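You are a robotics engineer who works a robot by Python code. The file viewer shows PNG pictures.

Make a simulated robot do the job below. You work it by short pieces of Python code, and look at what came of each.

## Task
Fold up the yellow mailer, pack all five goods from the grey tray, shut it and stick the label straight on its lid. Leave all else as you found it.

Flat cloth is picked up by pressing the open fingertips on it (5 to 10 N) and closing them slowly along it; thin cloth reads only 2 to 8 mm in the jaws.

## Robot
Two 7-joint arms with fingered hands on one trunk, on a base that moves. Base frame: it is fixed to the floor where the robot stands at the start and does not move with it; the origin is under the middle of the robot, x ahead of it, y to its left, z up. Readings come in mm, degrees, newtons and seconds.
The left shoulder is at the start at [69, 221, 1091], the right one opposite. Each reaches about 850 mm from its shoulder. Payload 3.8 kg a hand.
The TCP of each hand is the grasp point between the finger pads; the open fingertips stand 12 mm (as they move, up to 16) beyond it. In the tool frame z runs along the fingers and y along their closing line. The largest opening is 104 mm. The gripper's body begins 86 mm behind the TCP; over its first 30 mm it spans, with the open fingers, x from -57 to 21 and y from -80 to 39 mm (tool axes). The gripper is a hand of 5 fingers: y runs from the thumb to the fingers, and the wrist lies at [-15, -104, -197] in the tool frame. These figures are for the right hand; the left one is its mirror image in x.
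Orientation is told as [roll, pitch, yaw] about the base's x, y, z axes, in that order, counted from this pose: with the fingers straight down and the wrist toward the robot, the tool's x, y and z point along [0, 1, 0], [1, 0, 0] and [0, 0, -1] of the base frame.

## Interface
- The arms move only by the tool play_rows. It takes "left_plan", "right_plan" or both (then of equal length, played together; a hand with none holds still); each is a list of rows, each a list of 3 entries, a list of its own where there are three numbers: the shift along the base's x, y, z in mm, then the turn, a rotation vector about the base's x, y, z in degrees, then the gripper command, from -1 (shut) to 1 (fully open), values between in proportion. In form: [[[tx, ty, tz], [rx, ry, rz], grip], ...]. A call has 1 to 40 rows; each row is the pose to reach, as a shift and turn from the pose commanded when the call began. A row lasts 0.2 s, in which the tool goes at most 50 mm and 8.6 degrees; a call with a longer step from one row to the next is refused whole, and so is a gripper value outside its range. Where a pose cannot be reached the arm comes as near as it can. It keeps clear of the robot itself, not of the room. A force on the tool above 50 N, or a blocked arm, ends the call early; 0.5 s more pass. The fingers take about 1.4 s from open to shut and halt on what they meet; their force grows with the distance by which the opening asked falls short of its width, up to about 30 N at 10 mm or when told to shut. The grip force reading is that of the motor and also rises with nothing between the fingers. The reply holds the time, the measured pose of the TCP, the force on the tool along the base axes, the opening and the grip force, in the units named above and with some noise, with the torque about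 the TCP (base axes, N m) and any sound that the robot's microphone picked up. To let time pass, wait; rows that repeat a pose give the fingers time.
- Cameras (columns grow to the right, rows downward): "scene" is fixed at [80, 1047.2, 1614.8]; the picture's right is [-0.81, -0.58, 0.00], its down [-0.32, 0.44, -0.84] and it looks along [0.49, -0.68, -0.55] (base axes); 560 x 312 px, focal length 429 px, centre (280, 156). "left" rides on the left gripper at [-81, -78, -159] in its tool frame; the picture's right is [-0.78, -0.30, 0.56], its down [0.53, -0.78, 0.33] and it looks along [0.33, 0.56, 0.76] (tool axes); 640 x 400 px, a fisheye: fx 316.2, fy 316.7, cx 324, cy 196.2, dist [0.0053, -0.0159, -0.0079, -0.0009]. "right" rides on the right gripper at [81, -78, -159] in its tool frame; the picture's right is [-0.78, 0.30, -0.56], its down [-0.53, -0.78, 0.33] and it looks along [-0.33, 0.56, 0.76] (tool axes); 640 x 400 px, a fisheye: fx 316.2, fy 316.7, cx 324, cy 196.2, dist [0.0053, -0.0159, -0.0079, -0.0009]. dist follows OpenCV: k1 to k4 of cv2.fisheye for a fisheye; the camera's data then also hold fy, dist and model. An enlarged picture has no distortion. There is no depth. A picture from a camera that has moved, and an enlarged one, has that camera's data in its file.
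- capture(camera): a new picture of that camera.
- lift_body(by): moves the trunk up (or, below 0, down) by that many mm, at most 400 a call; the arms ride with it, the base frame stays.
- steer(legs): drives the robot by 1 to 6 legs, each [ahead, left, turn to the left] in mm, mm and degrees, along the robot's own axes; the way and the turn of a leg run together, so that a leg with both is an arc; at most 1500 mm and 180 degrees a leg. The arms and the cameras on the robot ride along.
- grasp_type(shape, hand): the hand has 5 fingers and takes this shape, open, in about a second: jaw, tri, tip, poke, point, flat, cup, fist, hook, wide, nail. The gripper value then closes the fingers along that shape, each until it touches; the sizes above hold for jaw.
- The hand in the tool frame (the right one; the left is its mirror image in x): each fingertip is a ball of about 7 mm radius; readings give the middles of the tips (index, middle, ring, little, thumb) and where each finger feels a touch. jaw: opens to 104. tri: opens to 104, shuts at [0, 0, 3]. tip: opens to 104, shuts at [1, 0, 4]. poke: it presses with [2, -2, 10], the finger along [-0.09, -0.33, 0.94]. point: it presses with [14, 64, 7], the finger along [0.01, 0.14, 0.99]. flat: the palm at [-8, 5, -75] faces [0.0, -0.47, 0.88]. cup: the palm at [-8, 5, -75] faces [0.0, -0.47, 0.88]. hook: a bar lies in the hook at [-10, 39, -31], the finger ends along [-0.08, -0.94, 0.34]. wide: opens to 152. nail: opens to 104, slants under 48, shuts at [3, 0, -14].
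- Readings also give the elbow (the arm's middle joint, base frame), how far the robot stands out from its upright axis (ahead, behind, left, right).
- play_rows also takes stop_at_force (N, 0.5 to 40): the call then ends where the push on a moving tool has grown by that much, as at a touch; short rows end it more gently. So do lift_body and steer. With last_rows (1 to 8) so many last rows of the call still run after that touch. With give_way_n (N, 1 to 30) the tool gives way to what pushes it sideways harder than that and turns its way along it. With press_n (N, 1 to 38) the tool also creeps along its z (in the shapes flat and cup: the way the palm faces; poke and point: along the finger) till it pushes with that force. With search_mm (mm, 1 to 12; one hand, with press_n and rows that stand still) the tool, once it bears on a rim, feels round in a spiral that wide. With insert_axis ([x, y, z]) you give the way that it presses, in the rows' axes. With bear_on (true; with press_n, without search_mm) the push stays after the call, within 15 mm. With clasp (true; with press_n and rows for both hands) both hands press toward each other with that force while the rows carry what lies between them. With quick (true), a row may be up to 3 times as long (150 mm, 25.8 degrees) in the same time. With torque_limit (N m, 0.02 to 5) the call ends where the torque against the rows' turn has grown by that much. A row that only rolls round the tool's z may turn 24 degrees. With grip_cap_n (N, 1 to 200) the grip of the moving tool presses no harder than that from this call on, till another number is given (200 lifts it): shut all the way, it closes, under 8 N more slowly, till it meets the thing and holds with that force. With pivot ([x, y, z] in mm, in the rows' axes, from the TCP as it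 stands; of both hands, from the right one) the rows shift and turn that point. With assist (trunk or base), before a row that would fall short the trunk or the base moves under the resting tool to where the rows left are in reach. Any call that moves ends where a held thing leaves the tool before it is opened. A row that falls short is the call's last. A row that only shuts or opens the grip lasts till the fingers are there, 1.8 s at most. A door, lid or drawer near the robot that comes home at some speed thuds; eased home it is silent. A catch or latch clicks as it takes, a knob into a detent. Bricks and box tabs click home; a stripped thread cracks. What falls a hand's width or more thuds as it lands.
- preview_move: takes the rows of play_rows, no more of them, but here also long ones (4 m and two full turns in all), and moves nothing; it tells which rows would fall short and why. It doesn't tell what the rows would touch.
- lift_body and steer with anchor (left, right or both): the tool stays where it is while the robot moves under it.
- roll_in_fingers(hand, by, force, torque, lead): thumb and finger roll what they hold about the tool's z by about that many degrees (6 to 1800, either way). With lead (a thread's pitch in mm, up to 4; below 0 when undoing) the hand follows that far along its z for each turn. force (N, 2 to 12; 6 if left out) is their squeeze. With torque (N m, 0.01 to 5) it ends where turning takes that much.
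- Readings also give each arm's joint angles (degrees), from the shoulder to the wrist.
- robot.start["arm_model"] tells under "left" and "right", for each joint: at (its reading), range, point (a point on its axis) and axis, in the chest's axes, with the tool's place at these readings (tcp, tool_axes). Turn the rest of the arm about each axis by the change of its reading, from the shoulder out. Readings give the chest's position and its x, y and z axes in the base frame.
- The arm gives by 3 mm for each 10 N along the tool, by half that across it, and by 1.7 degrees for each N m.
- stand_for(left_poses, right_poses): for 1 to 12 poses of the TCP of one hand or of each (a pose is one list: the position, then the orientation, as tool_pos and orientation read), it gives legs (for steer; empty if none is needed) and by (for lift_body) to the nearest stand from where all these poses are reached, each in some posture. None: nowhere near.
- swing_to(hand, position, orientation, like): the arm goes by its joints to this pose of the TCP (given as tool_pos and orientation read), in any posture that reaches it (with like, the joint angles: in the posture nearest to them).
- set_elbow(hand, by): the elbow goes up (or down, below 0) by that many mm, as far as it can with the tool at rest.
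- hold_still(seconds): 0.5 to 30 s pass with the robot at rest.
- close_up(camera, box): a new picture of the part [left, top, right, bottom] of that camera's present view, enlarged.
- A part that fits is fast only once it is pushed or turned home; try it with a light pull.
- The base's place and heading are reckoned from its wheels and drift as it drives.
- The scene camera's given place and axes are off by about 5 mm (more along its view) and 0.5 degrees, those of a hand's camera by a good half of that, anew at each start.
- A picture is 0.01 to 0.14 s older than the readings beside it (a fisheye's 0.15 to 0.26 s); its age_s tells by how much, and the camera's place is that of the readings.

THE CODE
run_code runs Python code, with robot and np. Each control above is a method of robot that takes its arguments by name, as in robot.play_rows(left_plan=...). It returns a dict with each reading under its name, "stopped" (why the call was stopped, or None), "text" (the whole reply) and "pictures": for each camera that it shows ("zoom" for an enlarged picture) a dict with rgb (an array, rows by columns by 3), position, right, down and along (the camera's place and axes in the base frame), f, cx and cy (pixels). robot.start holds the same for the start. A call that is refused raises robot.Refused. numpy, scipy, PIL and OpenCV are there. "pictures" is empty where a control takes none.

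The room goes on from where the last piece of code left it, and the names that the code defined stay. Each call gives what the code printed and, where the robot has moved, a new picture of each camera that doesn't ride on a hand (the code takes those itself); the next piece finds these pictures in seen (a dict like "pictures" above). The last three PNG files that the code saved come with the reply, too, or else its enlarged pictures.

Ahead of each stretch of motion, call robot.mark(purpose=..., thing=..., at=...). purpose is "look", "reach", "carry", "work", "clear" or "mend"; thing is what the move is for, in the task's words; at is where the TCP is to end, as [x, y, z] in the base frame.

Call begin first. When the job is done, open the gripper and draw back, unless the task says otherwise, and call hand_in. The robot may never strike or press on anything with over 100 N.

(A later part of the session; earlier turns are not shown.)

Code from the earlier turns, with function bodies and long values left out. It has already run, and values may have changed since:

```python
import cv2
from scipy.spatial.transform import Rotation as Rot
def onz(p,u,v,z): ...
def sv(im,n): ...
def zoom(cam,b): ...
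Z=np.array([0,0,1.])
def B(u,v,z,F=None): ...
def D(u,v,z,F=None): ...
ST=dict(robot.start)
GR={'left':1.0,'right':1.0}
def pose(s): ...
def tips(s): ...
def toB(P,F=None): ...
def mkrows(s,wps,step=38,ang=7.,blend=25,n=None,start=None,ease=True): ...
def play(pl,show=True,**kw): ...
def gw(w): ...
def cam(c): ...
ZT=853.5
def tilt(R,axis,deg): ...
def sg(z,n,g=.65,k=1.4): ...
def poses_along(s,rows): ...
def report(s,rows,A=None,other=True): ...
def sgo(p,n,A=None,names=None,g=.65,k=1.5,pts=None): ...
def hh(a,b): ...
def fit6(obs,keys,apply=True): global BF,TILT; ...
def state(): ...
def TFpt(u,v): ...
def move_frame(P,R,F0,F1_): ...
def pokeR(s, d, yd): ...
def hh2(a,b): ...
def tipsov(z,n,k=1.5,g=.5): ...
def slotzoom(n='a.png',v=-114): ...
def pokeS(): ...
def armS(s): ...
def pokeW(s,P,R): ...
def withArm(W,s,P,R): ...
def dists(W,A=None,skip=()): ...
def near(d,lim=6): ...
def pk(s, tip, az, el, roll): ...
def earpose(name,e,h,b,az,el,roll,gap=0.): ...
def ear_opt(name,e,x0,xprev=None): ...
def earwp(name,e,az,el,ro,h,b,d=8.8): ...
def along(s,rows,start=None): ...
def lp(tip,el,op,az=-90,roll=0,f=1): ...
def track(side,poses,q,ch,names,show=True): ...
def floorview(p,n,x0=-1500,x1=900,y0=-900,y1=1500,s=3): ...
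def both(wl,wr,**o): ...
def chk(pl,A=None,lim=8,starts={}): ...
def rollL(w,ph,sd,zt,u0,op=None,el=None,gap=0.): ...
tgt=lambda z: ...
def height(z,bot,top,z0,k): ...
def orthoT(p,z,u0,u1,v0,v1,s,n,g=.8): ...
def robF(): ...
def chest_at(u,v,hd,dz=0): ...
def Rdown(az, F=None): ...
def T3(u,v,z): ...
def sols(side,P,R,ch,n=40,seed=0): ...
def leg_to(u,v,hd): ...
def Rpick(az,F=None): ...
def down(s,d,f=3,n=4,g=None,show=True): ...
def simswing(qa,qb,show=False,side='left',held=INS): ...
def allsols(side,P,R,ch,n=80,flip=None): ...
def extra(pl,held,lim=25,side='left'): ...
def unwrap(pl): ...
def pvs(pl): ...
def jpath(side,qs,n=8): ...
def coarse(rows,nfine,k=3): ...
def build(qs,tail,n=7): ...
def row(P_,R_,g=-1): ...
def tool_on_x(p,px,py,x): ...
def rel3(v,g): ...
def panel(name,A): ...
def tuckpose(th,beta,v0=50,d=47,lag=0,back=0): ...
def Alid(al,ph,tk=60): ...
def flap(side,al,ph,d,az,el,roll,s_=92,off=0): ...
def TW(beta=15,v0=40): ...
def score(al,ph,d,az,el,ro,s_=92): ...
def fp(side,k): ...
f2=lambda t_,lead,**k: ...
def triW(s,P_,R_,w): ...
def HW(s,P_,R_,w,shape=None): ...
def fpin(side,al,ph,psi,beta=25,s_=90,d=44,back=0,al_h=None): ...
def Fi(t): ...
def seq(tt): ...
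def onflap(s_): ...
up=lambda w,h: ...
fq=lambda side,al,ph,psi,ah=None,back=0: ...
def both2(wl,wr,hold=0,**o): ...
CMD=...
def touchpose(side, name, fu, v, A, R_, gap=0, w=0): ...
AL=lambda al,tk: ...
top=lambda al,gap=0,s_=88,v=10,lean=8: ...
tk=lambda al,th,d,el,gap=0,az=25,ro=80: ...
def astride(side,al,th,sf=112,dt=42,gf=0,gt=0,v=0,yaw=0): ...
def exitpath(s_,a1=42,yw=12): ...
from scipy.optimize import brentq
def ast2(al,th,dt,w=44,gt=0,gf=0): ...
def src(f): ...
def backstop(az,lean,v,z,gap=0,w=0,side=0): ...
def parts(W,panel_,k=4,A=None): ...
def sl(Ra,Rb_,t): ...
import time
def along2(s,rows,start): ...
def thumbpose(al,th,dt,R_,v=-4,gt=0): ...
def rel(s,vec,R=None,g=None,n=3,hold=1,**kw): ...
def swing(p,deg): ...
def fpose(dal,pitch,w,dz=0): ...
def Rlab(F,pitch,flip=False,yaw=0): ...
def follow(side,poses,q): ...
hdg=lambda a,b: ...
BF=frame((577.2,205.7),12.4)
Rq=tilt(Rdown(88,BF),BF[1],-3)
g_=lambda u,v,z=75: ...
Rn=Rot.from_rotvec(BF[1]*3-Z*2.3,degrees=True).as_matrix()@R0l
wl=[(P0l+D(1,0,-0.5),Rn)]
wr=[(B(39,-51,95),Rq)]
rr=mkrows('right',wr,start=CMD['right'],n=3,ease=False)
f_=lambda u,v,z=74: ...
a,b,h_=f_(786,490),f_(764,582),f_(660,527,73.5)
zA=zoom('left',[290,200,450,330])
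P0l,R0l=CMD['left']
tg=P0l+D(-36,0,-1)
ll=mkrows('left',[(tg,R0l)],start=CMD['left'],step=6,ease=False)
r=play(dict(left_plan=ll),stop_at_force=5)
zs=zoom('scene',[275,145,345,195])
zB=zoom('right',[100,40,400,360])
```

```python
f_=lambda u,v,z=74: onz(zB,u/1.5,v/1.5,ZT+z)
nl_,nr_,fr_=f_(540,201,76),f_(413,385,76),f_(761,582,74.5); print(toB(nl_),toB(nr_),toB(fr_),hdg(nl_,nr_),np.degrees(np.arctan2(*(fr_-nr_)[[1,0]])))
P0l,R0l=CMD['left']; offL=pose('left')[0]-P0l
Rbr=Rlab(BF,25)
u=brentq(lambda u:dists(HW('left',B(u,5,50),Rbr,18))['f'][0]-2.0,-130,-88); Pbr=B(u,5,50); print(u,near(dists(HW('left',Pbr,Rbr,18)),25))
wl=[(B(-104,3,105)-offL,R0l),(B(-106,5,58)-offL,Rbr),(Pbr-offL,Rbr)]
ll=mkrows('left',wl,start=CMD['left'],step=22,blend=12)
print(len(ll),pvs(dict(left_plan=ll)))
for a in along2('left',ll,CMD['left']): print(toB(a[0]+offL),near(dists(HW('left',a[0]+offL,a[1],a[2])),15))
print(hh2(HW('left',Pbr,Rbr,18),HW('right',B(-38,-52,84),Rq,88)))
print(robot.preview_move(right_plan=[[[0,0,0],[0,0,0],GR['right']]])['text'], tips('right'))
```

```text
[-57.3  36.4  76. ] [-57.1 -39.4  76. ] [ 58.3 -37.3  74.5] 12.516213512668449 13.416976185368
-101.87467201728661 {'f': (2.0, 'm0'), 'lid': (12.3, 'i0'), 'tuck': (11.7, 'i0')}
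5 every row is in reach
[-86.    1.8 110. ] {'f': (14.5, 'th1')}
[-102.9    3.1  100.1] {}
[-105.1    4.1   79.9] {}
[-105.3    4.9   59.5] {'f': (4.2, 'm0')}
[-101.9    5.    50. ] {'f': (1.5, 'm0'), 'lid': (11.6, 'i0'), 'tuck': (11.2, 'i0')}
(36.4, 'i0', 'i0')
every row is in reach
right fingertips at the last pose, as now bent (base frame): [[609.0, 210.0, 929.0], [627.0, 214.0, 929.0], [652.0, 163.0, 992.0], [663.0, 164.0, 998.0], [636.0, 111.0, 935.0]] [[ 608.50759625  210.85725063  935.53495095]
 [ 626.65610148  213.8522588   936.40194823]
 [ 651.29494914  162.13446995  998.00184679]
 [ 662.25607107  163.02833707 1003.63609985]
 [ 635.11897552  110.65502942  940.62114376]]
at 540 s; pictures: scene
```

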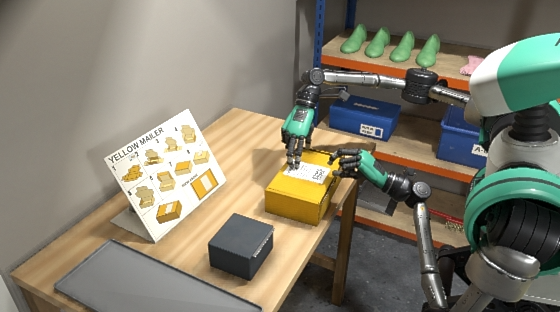

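```python
Pbr=B(-103,5,50)
wl=[(B(-106,3,105)-offL,R0l),(B(-109,5,58)-offL,Rbr),(Pbr-offL,Rbr)]
ll=mkrows('left',wl,start=CMD['left'],step=22,blend=12)
g=GR['right']
def hop(du,dv=0,dz=0): return [[D(0,0,10).tolist(),[0,0,0],g],[D(du*.15,dv*.15,19).tolist(),[0,0,0],g],[D(du*.6,dv*.6,21).tolist(),[0,0,0],g],[D(du*.95,dv*.95,16+dz).tolist(),[0,0,0],g],[D(du,dv,9+dz).tolist(),[0,0,0],g]]
rr=hop(-40,1,-1); n=max(len(ll),len(rr)); ll+=[ll[-1]]*(n-len(ll)); rr+=[rr[-1]]*(n-len(rr))
robot.mark(purpose='work',thing='label (press its middle on)',at=B(-1,-52,86).tolist())
r=play(dict(left_plan=ll,right_plan=rr)); CMD['left']=wl[-1]
r=play(dict(right_plan=[[[0,0,0],[0,0,0],g]]*6),press_n=11)
print(toB(tips('right'))[[0,1,4]])
time.sleep(.2)
zB=zoom('right',[150,60,420,330]); sg(zB,'b.png',k=1.3,g=1)
zs=zoom('scene',[275,145,345,195]); sg(zs,'c.png',g=.9,k=1.6)
```

```text
t 542.3 stopped: None | left joints allow a turn about the tool's z of: [290.0, -50.0] / right joints allow a turn about the tool's z of: [230.0, -70.0]
  L [477.2, 188.7, 901.8] [0.0, -64.8, 12.4] F [0.1, -0.1, 0.2] w 18.4 g 0.1 elb [ 74. 420. 821.] q [15, 17, -63, 122, -83, -66, 75]
  R [586.7, 154.0, 943.9] [0.0, 3.0, 100.1] F [0.1, 0.3, -0.5] w 88.9 g 0.2 elb [ 412. -188. 1096.] q [98, 38, -78, 83, 110, -75, -46]
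t 543.8 stopped: None | right joints allow a turn about the tool's z of: [230.0, -70.0]
  L [474.5, 188.2, 902.8] [0.0, -64.9, 12.3] F [-0.1, 0.7, 0.5] w 18.4 g 0.1 elb [ 74. 420. 821.] q [15, 17, -63, 122, -84, -66, 75]
     left_mean force [-0.04, -0.1, -0.02]
  R [585.9, 155.1, 940.2] [-0.5, 1.9, 100.1] F [-1.7, -2.1, 11.4] w 88.7 g 0.0 elb [ 413. -189. 1090.] q [97, 38, -78, 84, 110, -74, -46]
     right_mean force [-0.89, -0.97, 7.94]
     right_touch [None, [-12.9, 50.5, 11.9], None, None, None]
[[-9.600e+00  1.000e-01  8.040e+01]
 [ 9.000e+00 -2.100e+00  8.040e+01]
 [-4.700e+00 -1.035e+02  8.530e+01]]
at 544 s; pictures: scene, b.png, c.png
```

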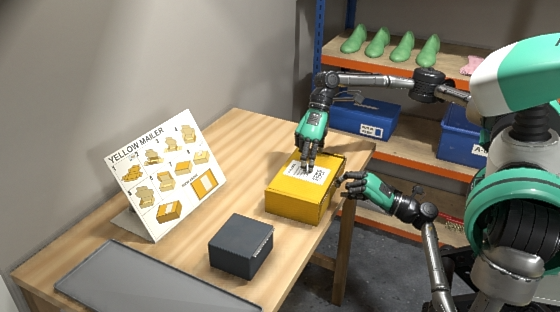

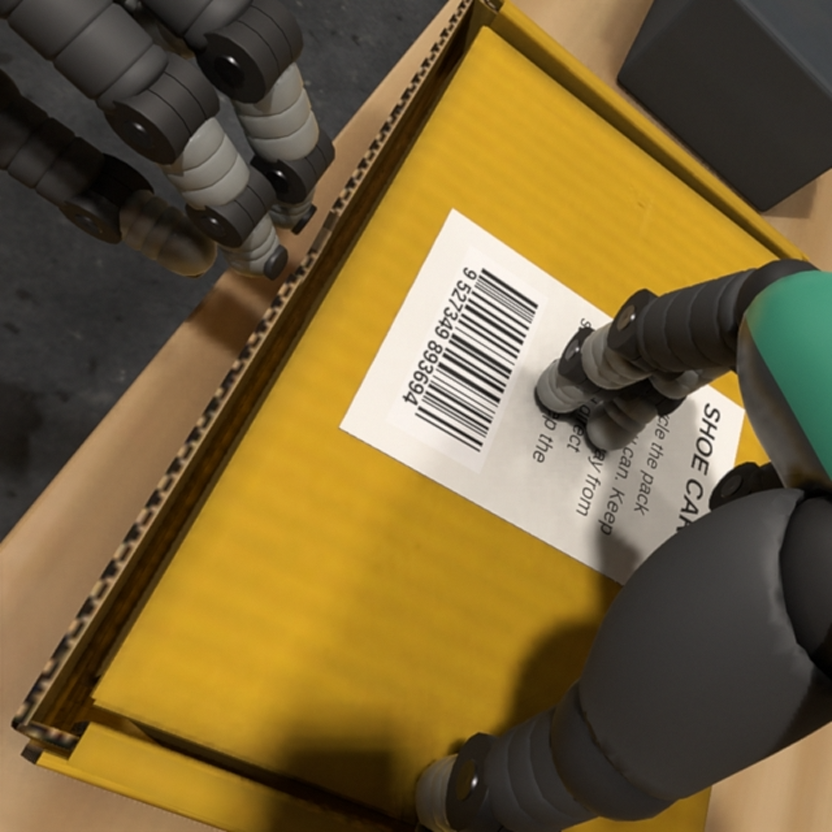

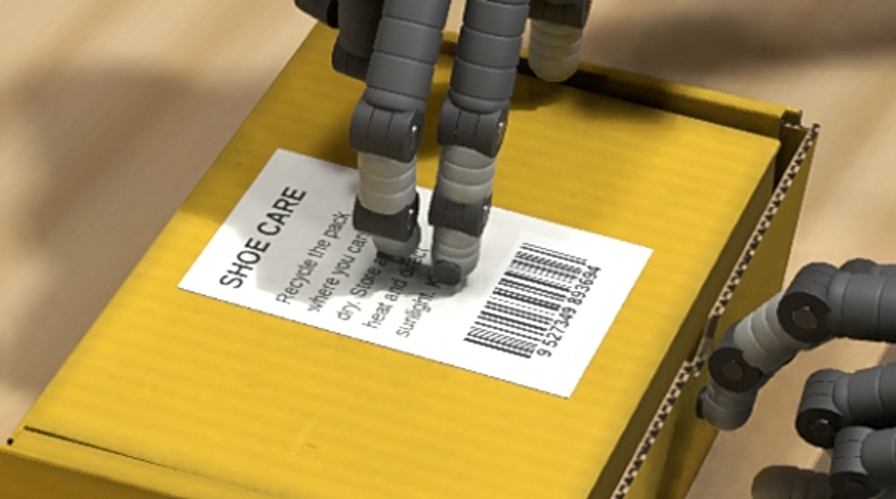

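```python
rr=hop(-38,0,-1)
robot.mark(purpose='work',thing='label (press its near end on)',at=B(-39,-52,85).tolist())
r=play(dict(right_plan=rr),show=False)
r=play(dict(right_plan=[[[0,0,0],[0,0,0],g]]*6),press_n=11)
print(toB(tips('right'))[[0,1,4]])
time.sleep(.2)
zB=zoom('right',[150,60,420,330]); sg(zB,'b.png',k=1.3,g=1)
zs0=zoom('scene',[275,145,345,195]); sg(zs0,'c.png',g=.9,k=1.6)
```

```text
t 546.7 stopped: None | right joints allow a turn about the tool's z of: [220.0, -130.0]
  L [475.2, 187.6, 902.7] [0.0, -64.8, 12.4] F [0.3, -0.6, -0.2] w 18.4 g 0.0 elb [ 74. 420. 821.] q [15, 17, -63, 122, -84, -66, 75]
     left_mean force [0.08, 0.05, -0.06]
  R [549.9, 145.0, 938.8] [-0.5, 1.8, 100.0] F [0.0, 0.1, 10.4] w 89.0 g 0.0 elb [ 398. -218. 1084.] q [95, 44, -77, 95, 109, -72, -41]
     right_mean force [0.03, -0.26, 8.38]
     right_touch [None, [-13.4, 53.0, 12.3], None, None, None]
[[ -46.8   -2.    79.1]
 [ -27.7   -3.1   80.1]
 [ -42.2 -105.6   83.8]]
at 547 s; pictures: scene, b.png, c.png
```

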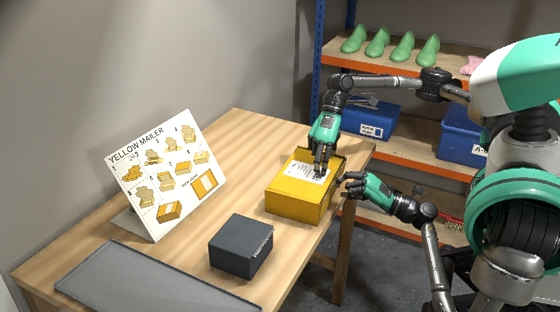

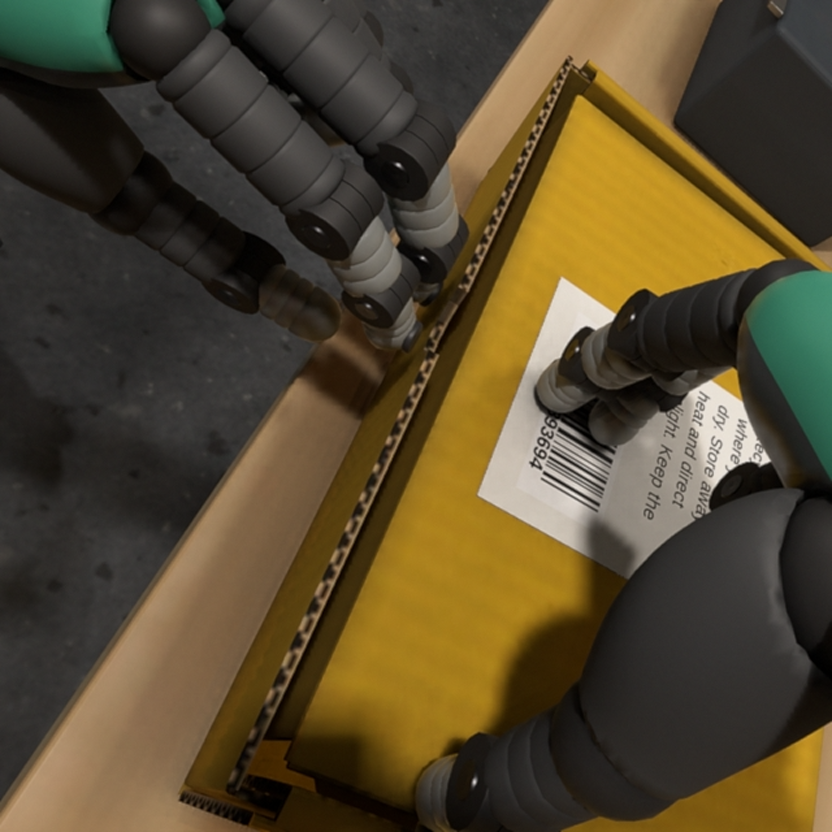

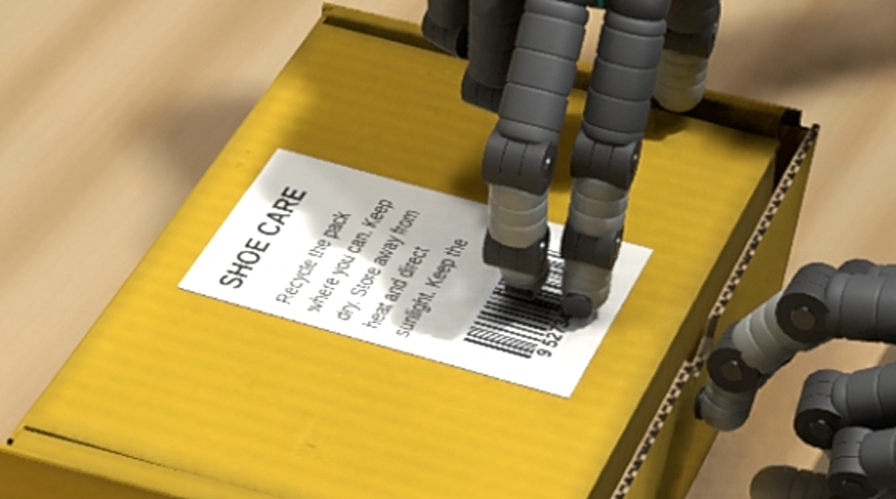

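```python
rr=[[D(u_,0,z_).tolist(),[0,0,0],g] for u_,z_ in ((0,3),(0,4.3),(-3,4.2),(-6,4.1),(-9,4.0),(-11,4.0),(-11,4.0),(-11,4.0))]
ll=[[D(u_,0,0).tolist(),[0,0,0],GR['left']] for u_ in (2,4,4,4,4,4,4,4)]
robot.mark(purpose='work',thing='label (light drag to check that it holds)',at=(pose('right')[0]+D(-11,0,1)).tolist())
r=play(dict(left_plan=ll,right_plan=rr)); CMD['left']=(CMD['left'][0]+D(4,0,0),CMD['left'][1])
print(toB(tips('right'))[[0,1,4]])
time.sleep(.2)
zB=zoom('right',[150,60,420,330]); sg(zB,'b.png',k=1.3,g=1)
zs1=zoom('scene',[275,145,345,195]); sg(zs1,'c.png',g=.9,k=1.6)
```

```text
t 548.8 stopped: None | left joints allow a turn about the tool's z of: [290.0, -50.0] / right joints allow a turn about the tool's z of: [220.0, -130.0]
  L [479.0, 188.3, 903.6] [0.0, -64.9, 12.3] F [-2.3, -0.3, -0.4] w 18.8 g 0.0 elb [ 73. 419. 821.] q [15, 17, -63, 122, -83, -66, 75]
     left_mean force [-1.86, -1.08, 0.09]
     left_touch [[-5.2, 18.4, 11.7], [12.1, 23.3, 8.8], None, None, None]
  R [540.2, 142.4, 937.8] [-0.3, 2.7, 100.0] F [2.2, 1.0, 4.6] w 88.9 g 0.1 elb [ 395. -225. 1088.] q [95, 46, -77, 98, 108, -72, -39]
     right_mean force [1.7, 0.68, 4.91]
     right_touch [None, [-12.0, 52.8, 12.7], None, None, None]
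[[ -56.9   -2.6   77.3]
 [ -39.2   -3.2   77.8]
 [ -52.2 -106.1   83.7]]
at 549 s; pictures: scene, b.png, c.png
```

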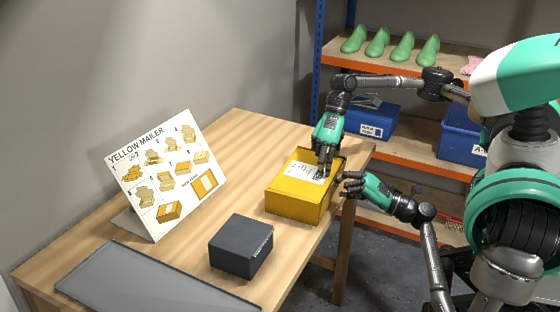

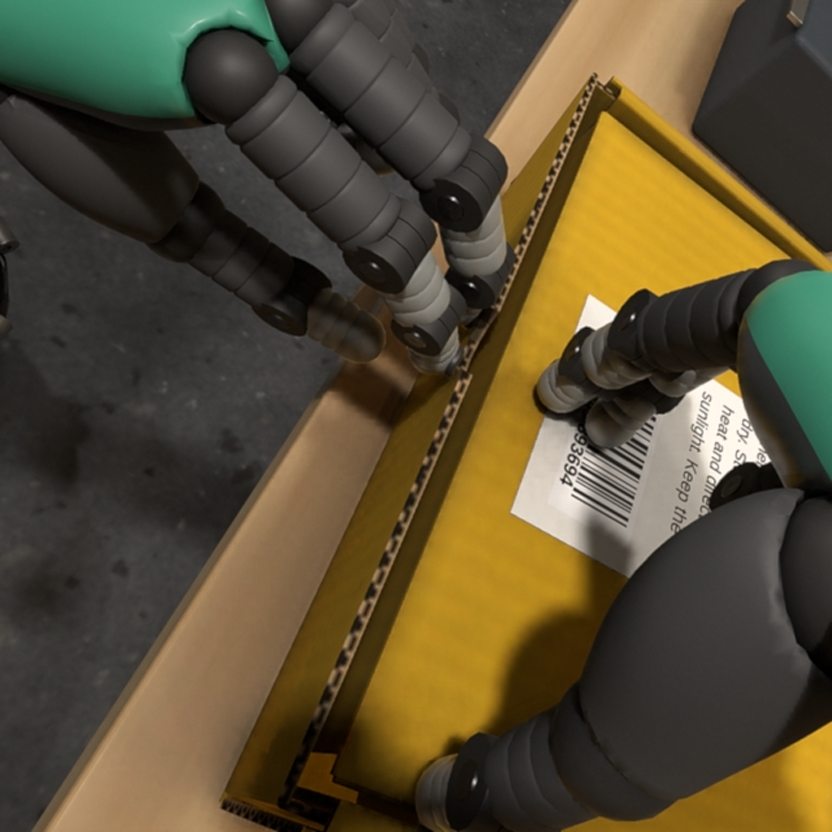

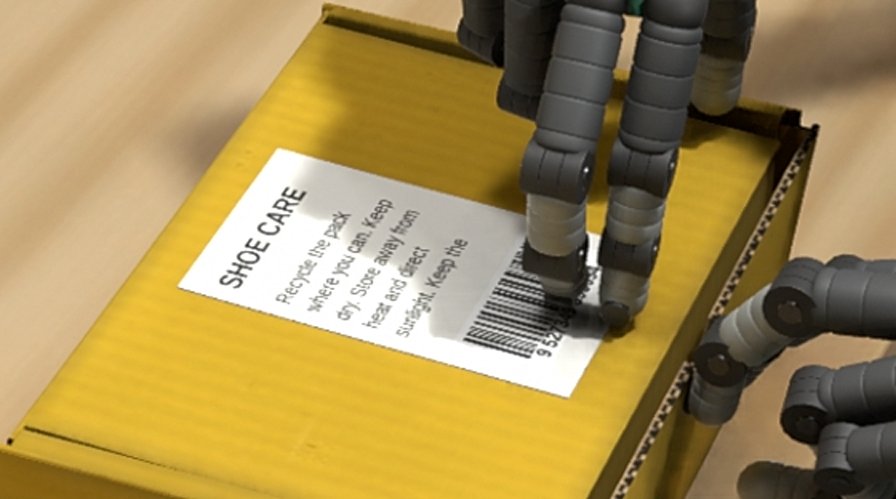

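```python
Pm,Rm=pose('right'); CMD['right']=(Pm-Z*3,Rq)
Rt=tilt(Rdown(88,BF),BF[1],5); TH=np.array([0,-51.,3.]); Pt=B(48,0,87)-Rt@TH
wr=[(Pm+Z*16,Rq),(Pt+Z*16,Rt),(Pt,Rt)]
rr=mkrows('right',wr,start=CMD['right'],step=30,blend=12); print(len(rr),pvs(dict(right_plan=rr)))
WL_=HW('left',*pose('left'),18)
print(min(hh2(WL_,HW('right',*b))[0] for b in along2('right',rr,CMD['right'])),hh2(WL_,HW('right',B(-48,0,80)-Rt@TH,Rt,88)),near(dists(HW('right',Pt,Rt,88)),20))
assert 'every row' in pvs(dict(right_plan=rr))
robot.mark(purpose='work',thing='label (rub it down with the thumb)',at=(Pt+D(-96,0,-7)).tolist())
r=play(dict(right_plan=rr),show=False)
rr=[[[0,0,0],[0,0,0],g]]*5+[[D(-u_,0,0).tolist(),[0,0,0],g] for u_ in (3,7,11,14)]
r=play(dict(right_plan=rr),press_n=4)
print(toB(tips('right'))[[0,1,4]])
time.sleep(.2)
zs2=zoom('scene',[275,145,345,195]); sg(zs2,'c.png',g=.9,k=1.6)
zB=zoom('right',[120,120,400,400]); sg(zB,'b.png',k=1.3,g=1)
```

```text
7 every row is in reach
28.4 (29.9, 'i0', 'th0') {'b': (14.9, 'm0'), 'lid': (5.9, 'th0'), 'dl': (14.4, 'm0'), 'wl': (18.5, 'i0'), 'il': (13.9, 'i0')}
t 552.9 stopped: None | right joints allow a turn about the tool's z of: [180.0, -40.0]
  L [479.3, 188.9, 902.7] [0.0, -64.8, 12.4] F [-0.1, 0.0, 0.6] w 18.9 g 0.2 elb [ 74. 417. 817.] q [15, 17, -63, 122, -83, -66, 75]
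  R [599.2, 263.2, 941.9] [0.0, -4.6, 100.5] F [0.8, 0.1, 3.4] w 90.2 g 0.2 elb [ 432. -104. 1082.] q [95, 21, -75, 67, 110, -70, -47]
     right_touch [None, None, None, None, [1.6, -58.2, 9.8]]
[[ 26.2 103.1  88. ]
 [ 44.4 102.4  88.2]
 [ 32.3  -1.2  80.7]]
at 553 s; pictures: scene, c.png, b.png
```

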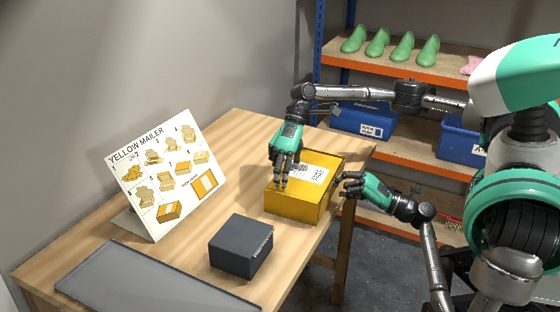

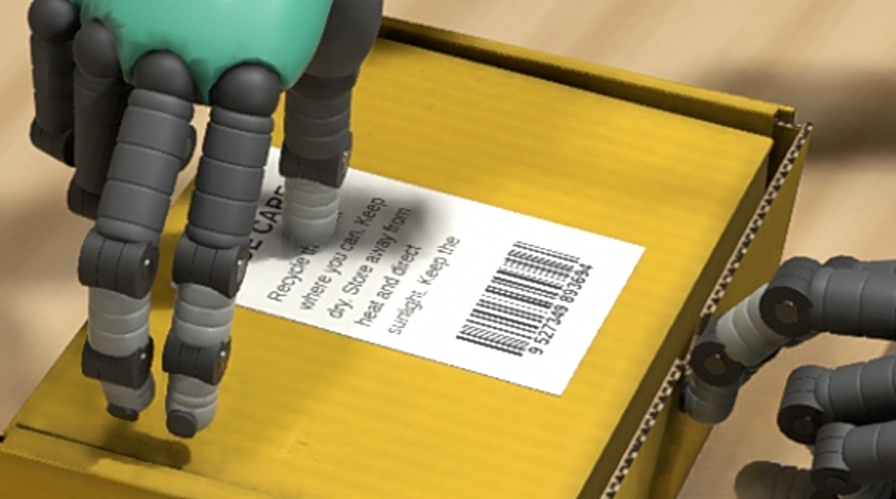

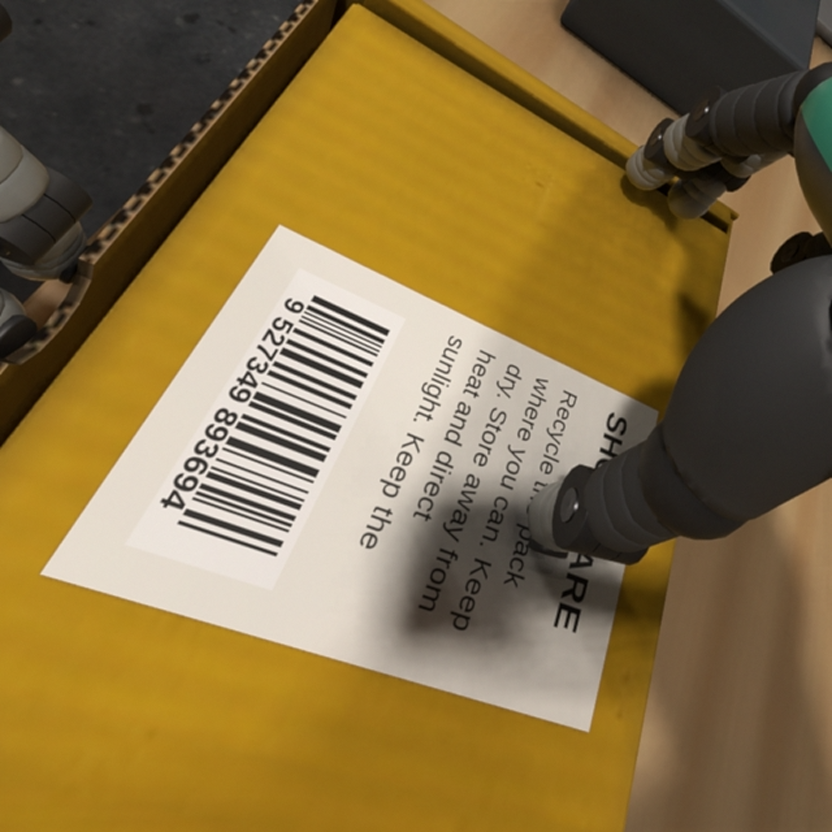

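```python
g=GR['right']
rr=[[[0,0,0],[0,0,0],g]]*3+[[D(-u_,0,-u_*.035).tolist(),[0,0,0],g] for u_ in (5,14,26,38,50,62,72,78)]
robot.mark(purpose='work',thing='label (rub it down with the thumb)',at=(pose('right')[0]+D(-78,0,-3)).tolist())
r=play(dict(right_plan=rr),press_n=13)
print(toB(tips('right'))[[0,1,4]])
time.sleep(.2)
zs3=zoom('scene',[275,145,345,195]); sg(zs3,'c.png',g=.9,k=1.6)
zB=zoom('right',[120,120,400,400]); sg(zB,'b.png',k=1.3,g=1)
```

```text
t 555.6 stopped: None | right joints allow a turn about the tool's z of: [220.0, -130.0]
  L [479.0, 188.9, 902.9] [0.0, -64.8, 12.4] F [0.1, 0.4, 0.0] w 18.9 g 0.0 elb [ 74. 417. 817.] q [15, 17, -63, 122, -83, -66, 75]
  R [525.9, 246.4, 938.9] [-0.3, -3.9, 100.6] F [4.8, 0.9, 12.9] w 87.4 g 0.0 elb [ 421. -162. 1071.] q [92, 32, -75, 92, 105, -66, -34]
     right_touch [None, None, None, None, [1.8, -56.9, 9.2]]
[[-49.  102.4  84.3]
 [-30.8 101.7  84.6]
 [-42.4  -0.   79.1]]
at 556 s; pictures: scene, c.png, b.png
```

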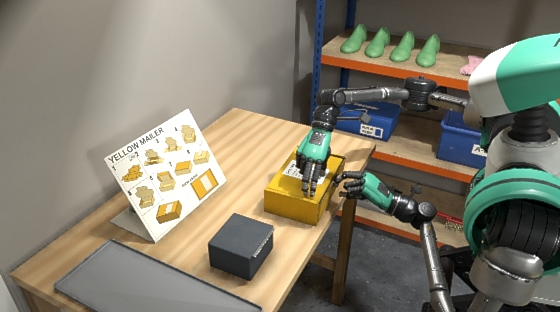

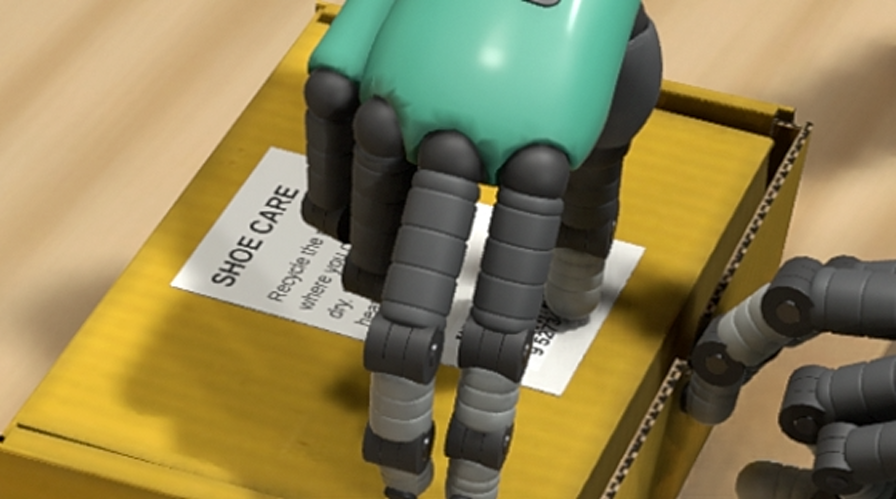

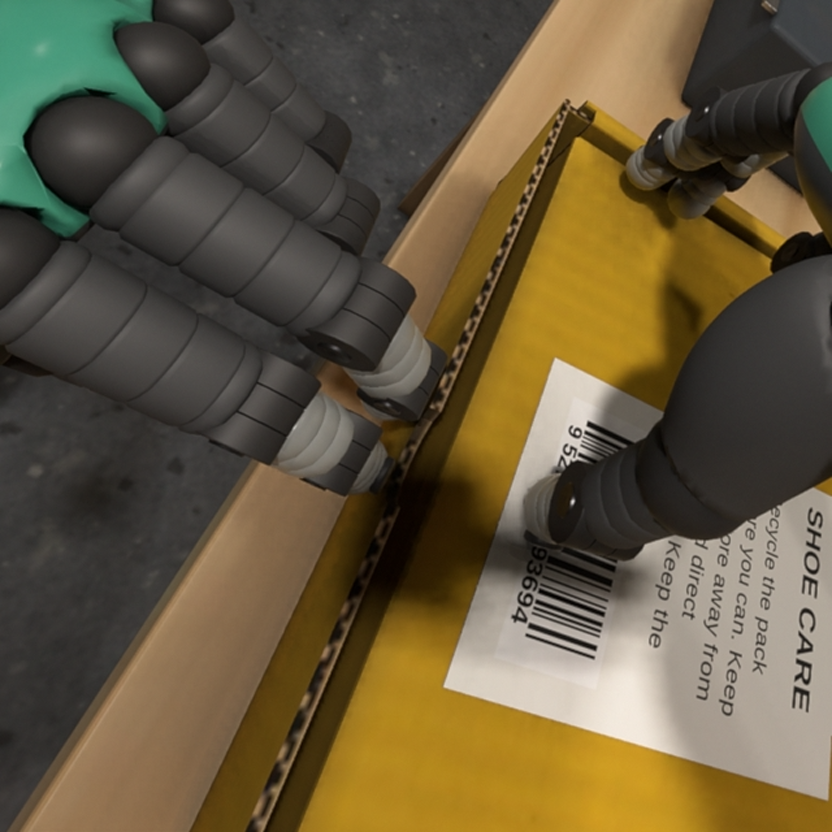

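```python
Pm,Rm=pose('right'); CMD['right']=(Pm-Z*7,Rt)
Pl,Rl=pose('left'); CMD['left']=(Pl,Rl)
wr=[(Pm+Z*35,Rt,gw(90)),(B(-45,-150,215),Rdown(70,BF),1)]
wl=[(Pl+D(-35,0,6),Rl,gw(24)),(B(-180,60,95),Rl,1)]
pl=both2(wl,wr,blend=25,step=30,hold=2)
print(len(pl['left_plan']),pvs(pl)); worst=999
for a,b in zip(along2('left',pl['left_plan'],CMD['left']),along2('right',pl['right_plan'],CMD['right'])):
    Wa,Wb=HW('left',*a),HW('right',*b); da,db=dists(Wa),dists(Wb); h_=hh2(Wa,Wb)
    print(toB(a[0]),round(a[2]),near(da,18),toB(b[0]),near(db,18),h_[0]); worst=min(worst,h_[0],da['TABLE'][0]+10)
print(worst)
if 'every row' in pvs(pl) and worst>18:
    robot.mark(purpose='clear',thing='yellow mailer',at=wr[-1][0].tolist())
    r=play(pl); CMD['left']=wl[-1][:2]; CMD['right']=wr[-1][:2]
    time.sleep(2)
    zs=zoom('scene',[255,135,365,235]); sg(zs,'c.png',g=.9,k=1.6)
    zB=zoom('right',[120,20,400,300]); sg(zB,'b.png',k=1.5,g=1)
    pL=cam('left'); sg(pL,'a.png')
```

```text
12 left hand would fall short: row 9, 10, 11, 12 (row 9: the arm would meet the robot's body; short by 11.0 mm and 0.0 degrees; the last pose is in reach
[-109.4    4.7   51.1] 21 {'f': (8.5, 'm0')} [-41.4  50.8  92.8] {'lid': (7.4, 'th0'), 'dl': (15.7, 'm0'), 'efl': (17.4, 'i0'), 'wl': (17.0, 'i0'), 'il': (12.3, 'i0')} 43.9
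[-128.6    6.5   55.4] 26 {} [-41.5  43.8 119.9] {} 69.0
[-140.2   13.2   61.3] 36 {} [-41.9  19.5 135.1] {} 85.5
[-147.3   20.3   66.6] 47 {} [-42.4  -6.5 147.4] {} 90.6
[-153.3   27.5   71.8] 57 {} [-42.9 -32.6 159.7] {} 95.3
[-159.2   34.7   76.9] 67 {} [-43.3 -58.7 172. ] {} 105.3
[-165.2   42.    82.1] 78 {} [-43.8 -84.8 184.3] {} 122.8
[-171.1   49.2   87.2] 88 {} [ -44.3 -110.9  196.6] {} 145.5
[-177.    56.4   92.4] 99 {} [ -44.8 -137.   208.9] {} 171.6
[-180.   60.   95.] 104 {} [ -45. -150.  215.] {} 185.5
[-180.   60.   95.] 104 {} [ -45. -150.  215.] {} 185.5
[-180.   60.   95.] 104 {} [ -45. -150.  215.] {} 185.5
40.3
at 556 s; pictures: scene
```

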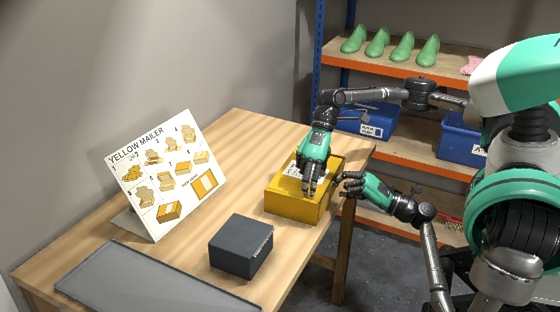

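```python
done=False
for e in ((-170,130,65),(-165,160,70),(-160,110,60),(-155,60,60)):
    wl=[(Pl+D(-35,0,4),Rl,gw(24)),(B(*e),Rl,1)]
    pl=both2(wl,wr,blend=25,step=30,hold=2); t_=pvs(pl)
    mt=min(min(dists(HW('left',*a))[k][0] for k in ('TABLE','PRINTER')) for a in along2('left',pl['left_plan'],CMD['left']))
    mh=min(hh2(HW('left',*a),HW('right',*b))[0] for a,b in zip(along2('left',pl['left_plan'],CMD['left']),along2('right',pl['right_plan'],CMD['right'])))
    print(e,t_,mt,mh)
    if 'every row' in t_ and mt>12 and mh>20: done=True; break
if done:
    robot.mark(purpose='clear',thing='yellow mailer',at=wr[-1][0].tolist())
    r=play(pl); CMD['left']=wl[-1][:2]; CMD['right']=wr[-1][:2]
    time.sleep(2)
    zs=zoom('scene',[255,135,365,235]); sg(zs,'c.png',g=.9,k=1.6)
    zB=zoom('right',[140,30,400,300]); sg(zB,'b.png',k=1.5,g=1)
    pL=cam('left'); sg(pL,'a.png')
```

```text
(-170, 130, 65) left hand would fall short: row 9, 10, 11, 12 (row 9: joint 4 at its end (1 is at the shoulder); short by 5.0 mm and 0.0 degrees; the last pose is in  29.9 44.2
(-165, 160, 70) left hand would fall short: row 8, 9, 10, 11, 12 (row 8: joint 4 at its end (1 is at the shoulder); short by 9.0 mm and 0.0 degrees; the last pose is  30.0 44.5
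(-160, 110, 60) every row is in reach 29.8 44.1
t 558.4 stopped: None | left joints allow a turn about the tool's z of: [0.0, -80.0] / right joints allow a turn about the tool's z of: [210.0, -80.0]
  L [397.9, 279.2, 915.0] [-0.1, -64.8, 12.4] F [0.3, -0.7, 0.2] w 103.2 g 0.1 elb [  3. 523. 871.] q [4, 42, -60, 142, -85, -70, 83]
     left_mean force [0.1, -0.01, -0.09]
  R [564.7, 49.3, 1068.5] [0.3, 0.0, 82.5] F [1.1, 0.2, 0.1] w 97.2 g 0.2 elb [ 362. -269. 1122.] q [102, 57, -65, 96, 112, -83, -27]
     right_mean force [-0.48, -0.15, -0.19]
at 563 s; pictures: scene, c.png, b.png, a.png
```

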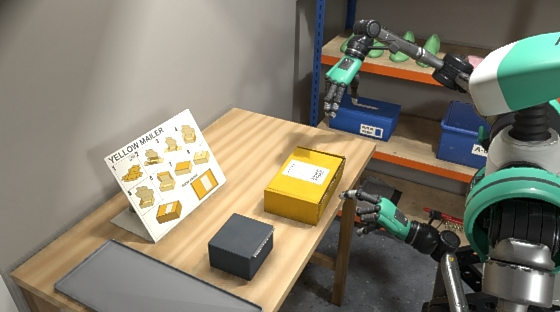

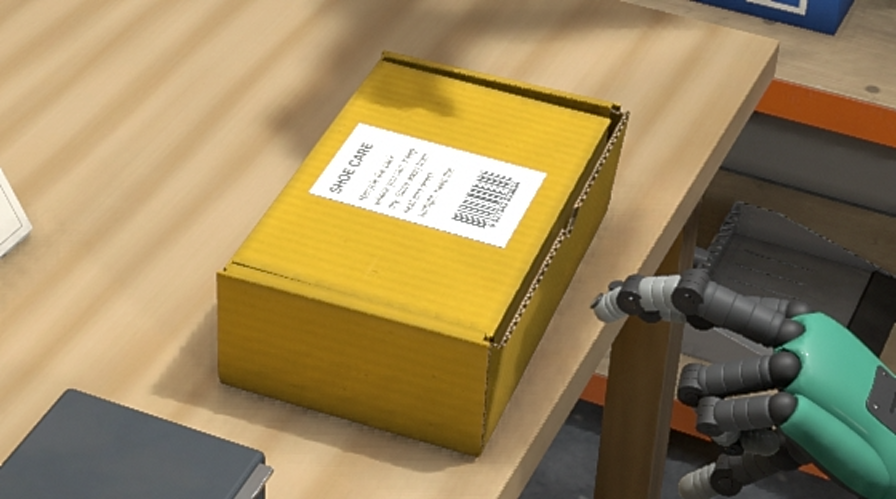

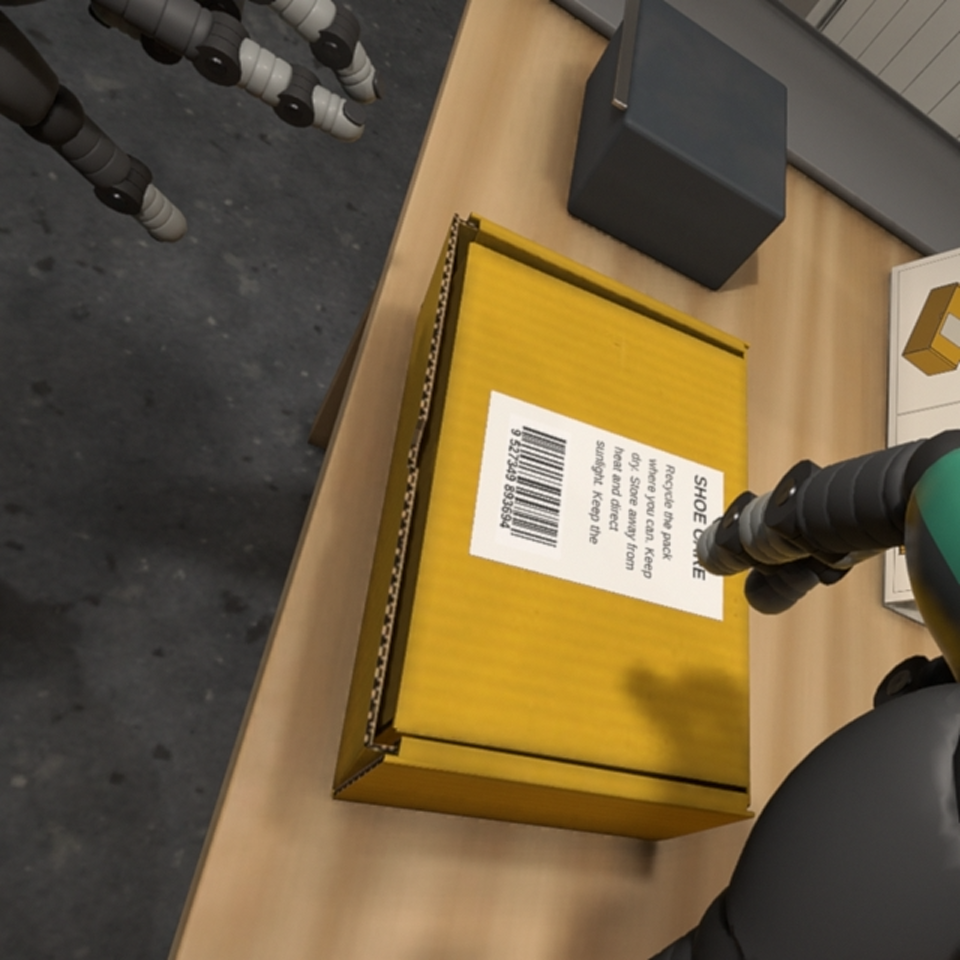

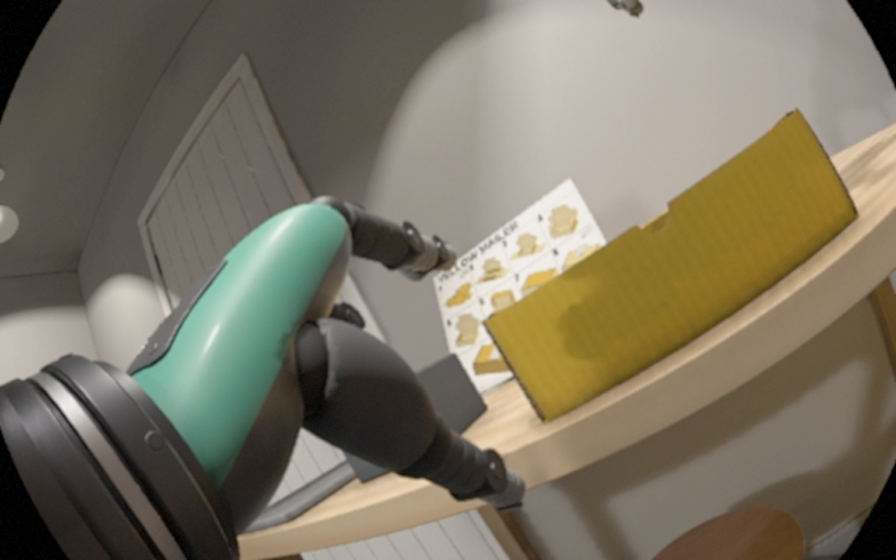

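```python
src_=np.float32([[394,727],[468,242],[746,359],[749,793]]); dst=np.float32([[-72.25,-110],[-72.25,110],[72.25,110],[72.25,-110]])
Hm=cv2.getPerspectiveTransform(src_,dst); Lc=cv2.perspectiveTransform(np.float32([[[470,553],[491,391],[723,471],[723,620]]]),Hm)[0]
print(np.round(Lc,1),'centre',np.round(Lc.mean(0),1))
ax=(Lc[2]+Lc[3]-Lc[0]-Lc[1])/2; sd=(Lc[1]+Lc[2]-Lc[0]-Lc[3])/2
print('skew',np.degrees(np.arctan2(ax[1],ax[0])),np.degrees(np.arctan2(-sd[0],sd[1])))
a=robot.start['pictures']['scene']['rgb']; b=cam('scene')['rgb']
sv(cv2.resize(np.vstack([a,b]).astype(np.uint8),None,fx=1.7,fy=1.7,interpolation=cv2.INTER_CUBIC),'a.png')
zt=zoom('scene',[40,200,290,312]); sg(zt,'b.png',g=.9,k=1.6)
```

```text
[[-53.9 -37.6]
 [-53.9  38. ]
 [ 59.   39.2]
 [ 59.4 -36.4]] centre [2.7 0.8]
skew 0.60642886 0.11834216
at 566 s; pictures: a.png, b.png
```

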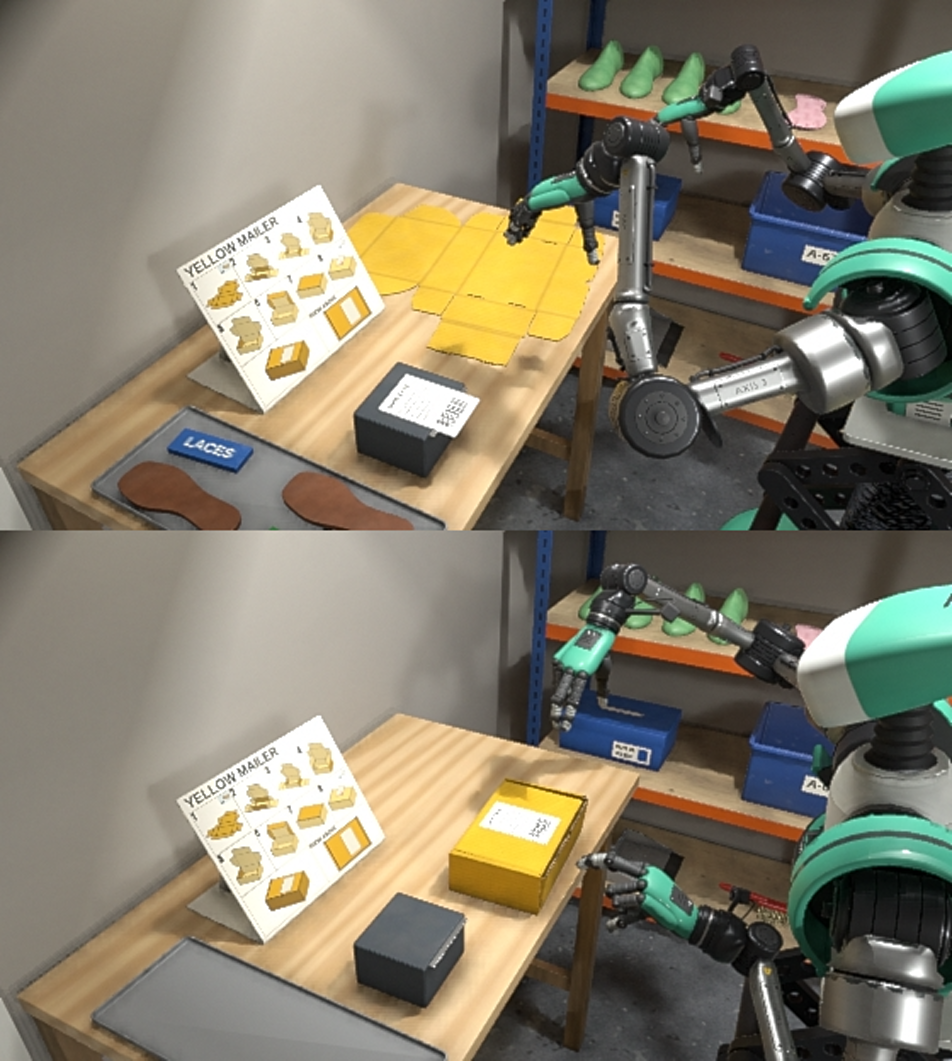

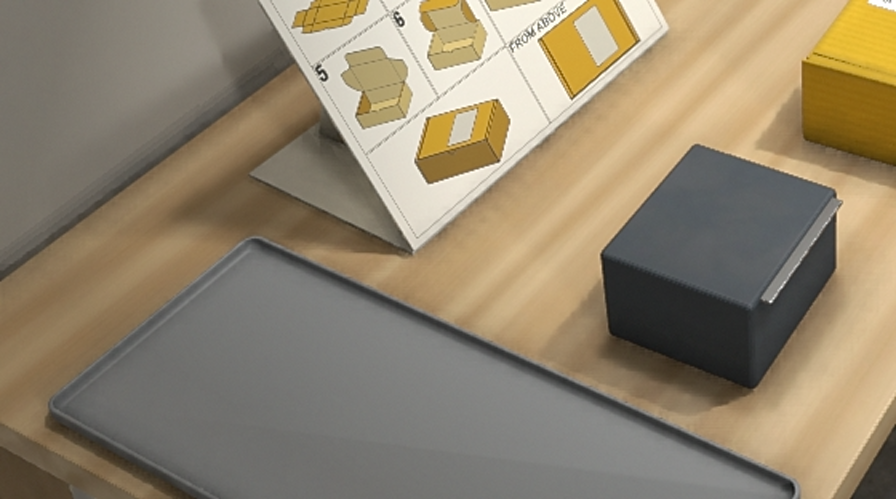

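Request:
hand_in()

```text
Handed in.
```

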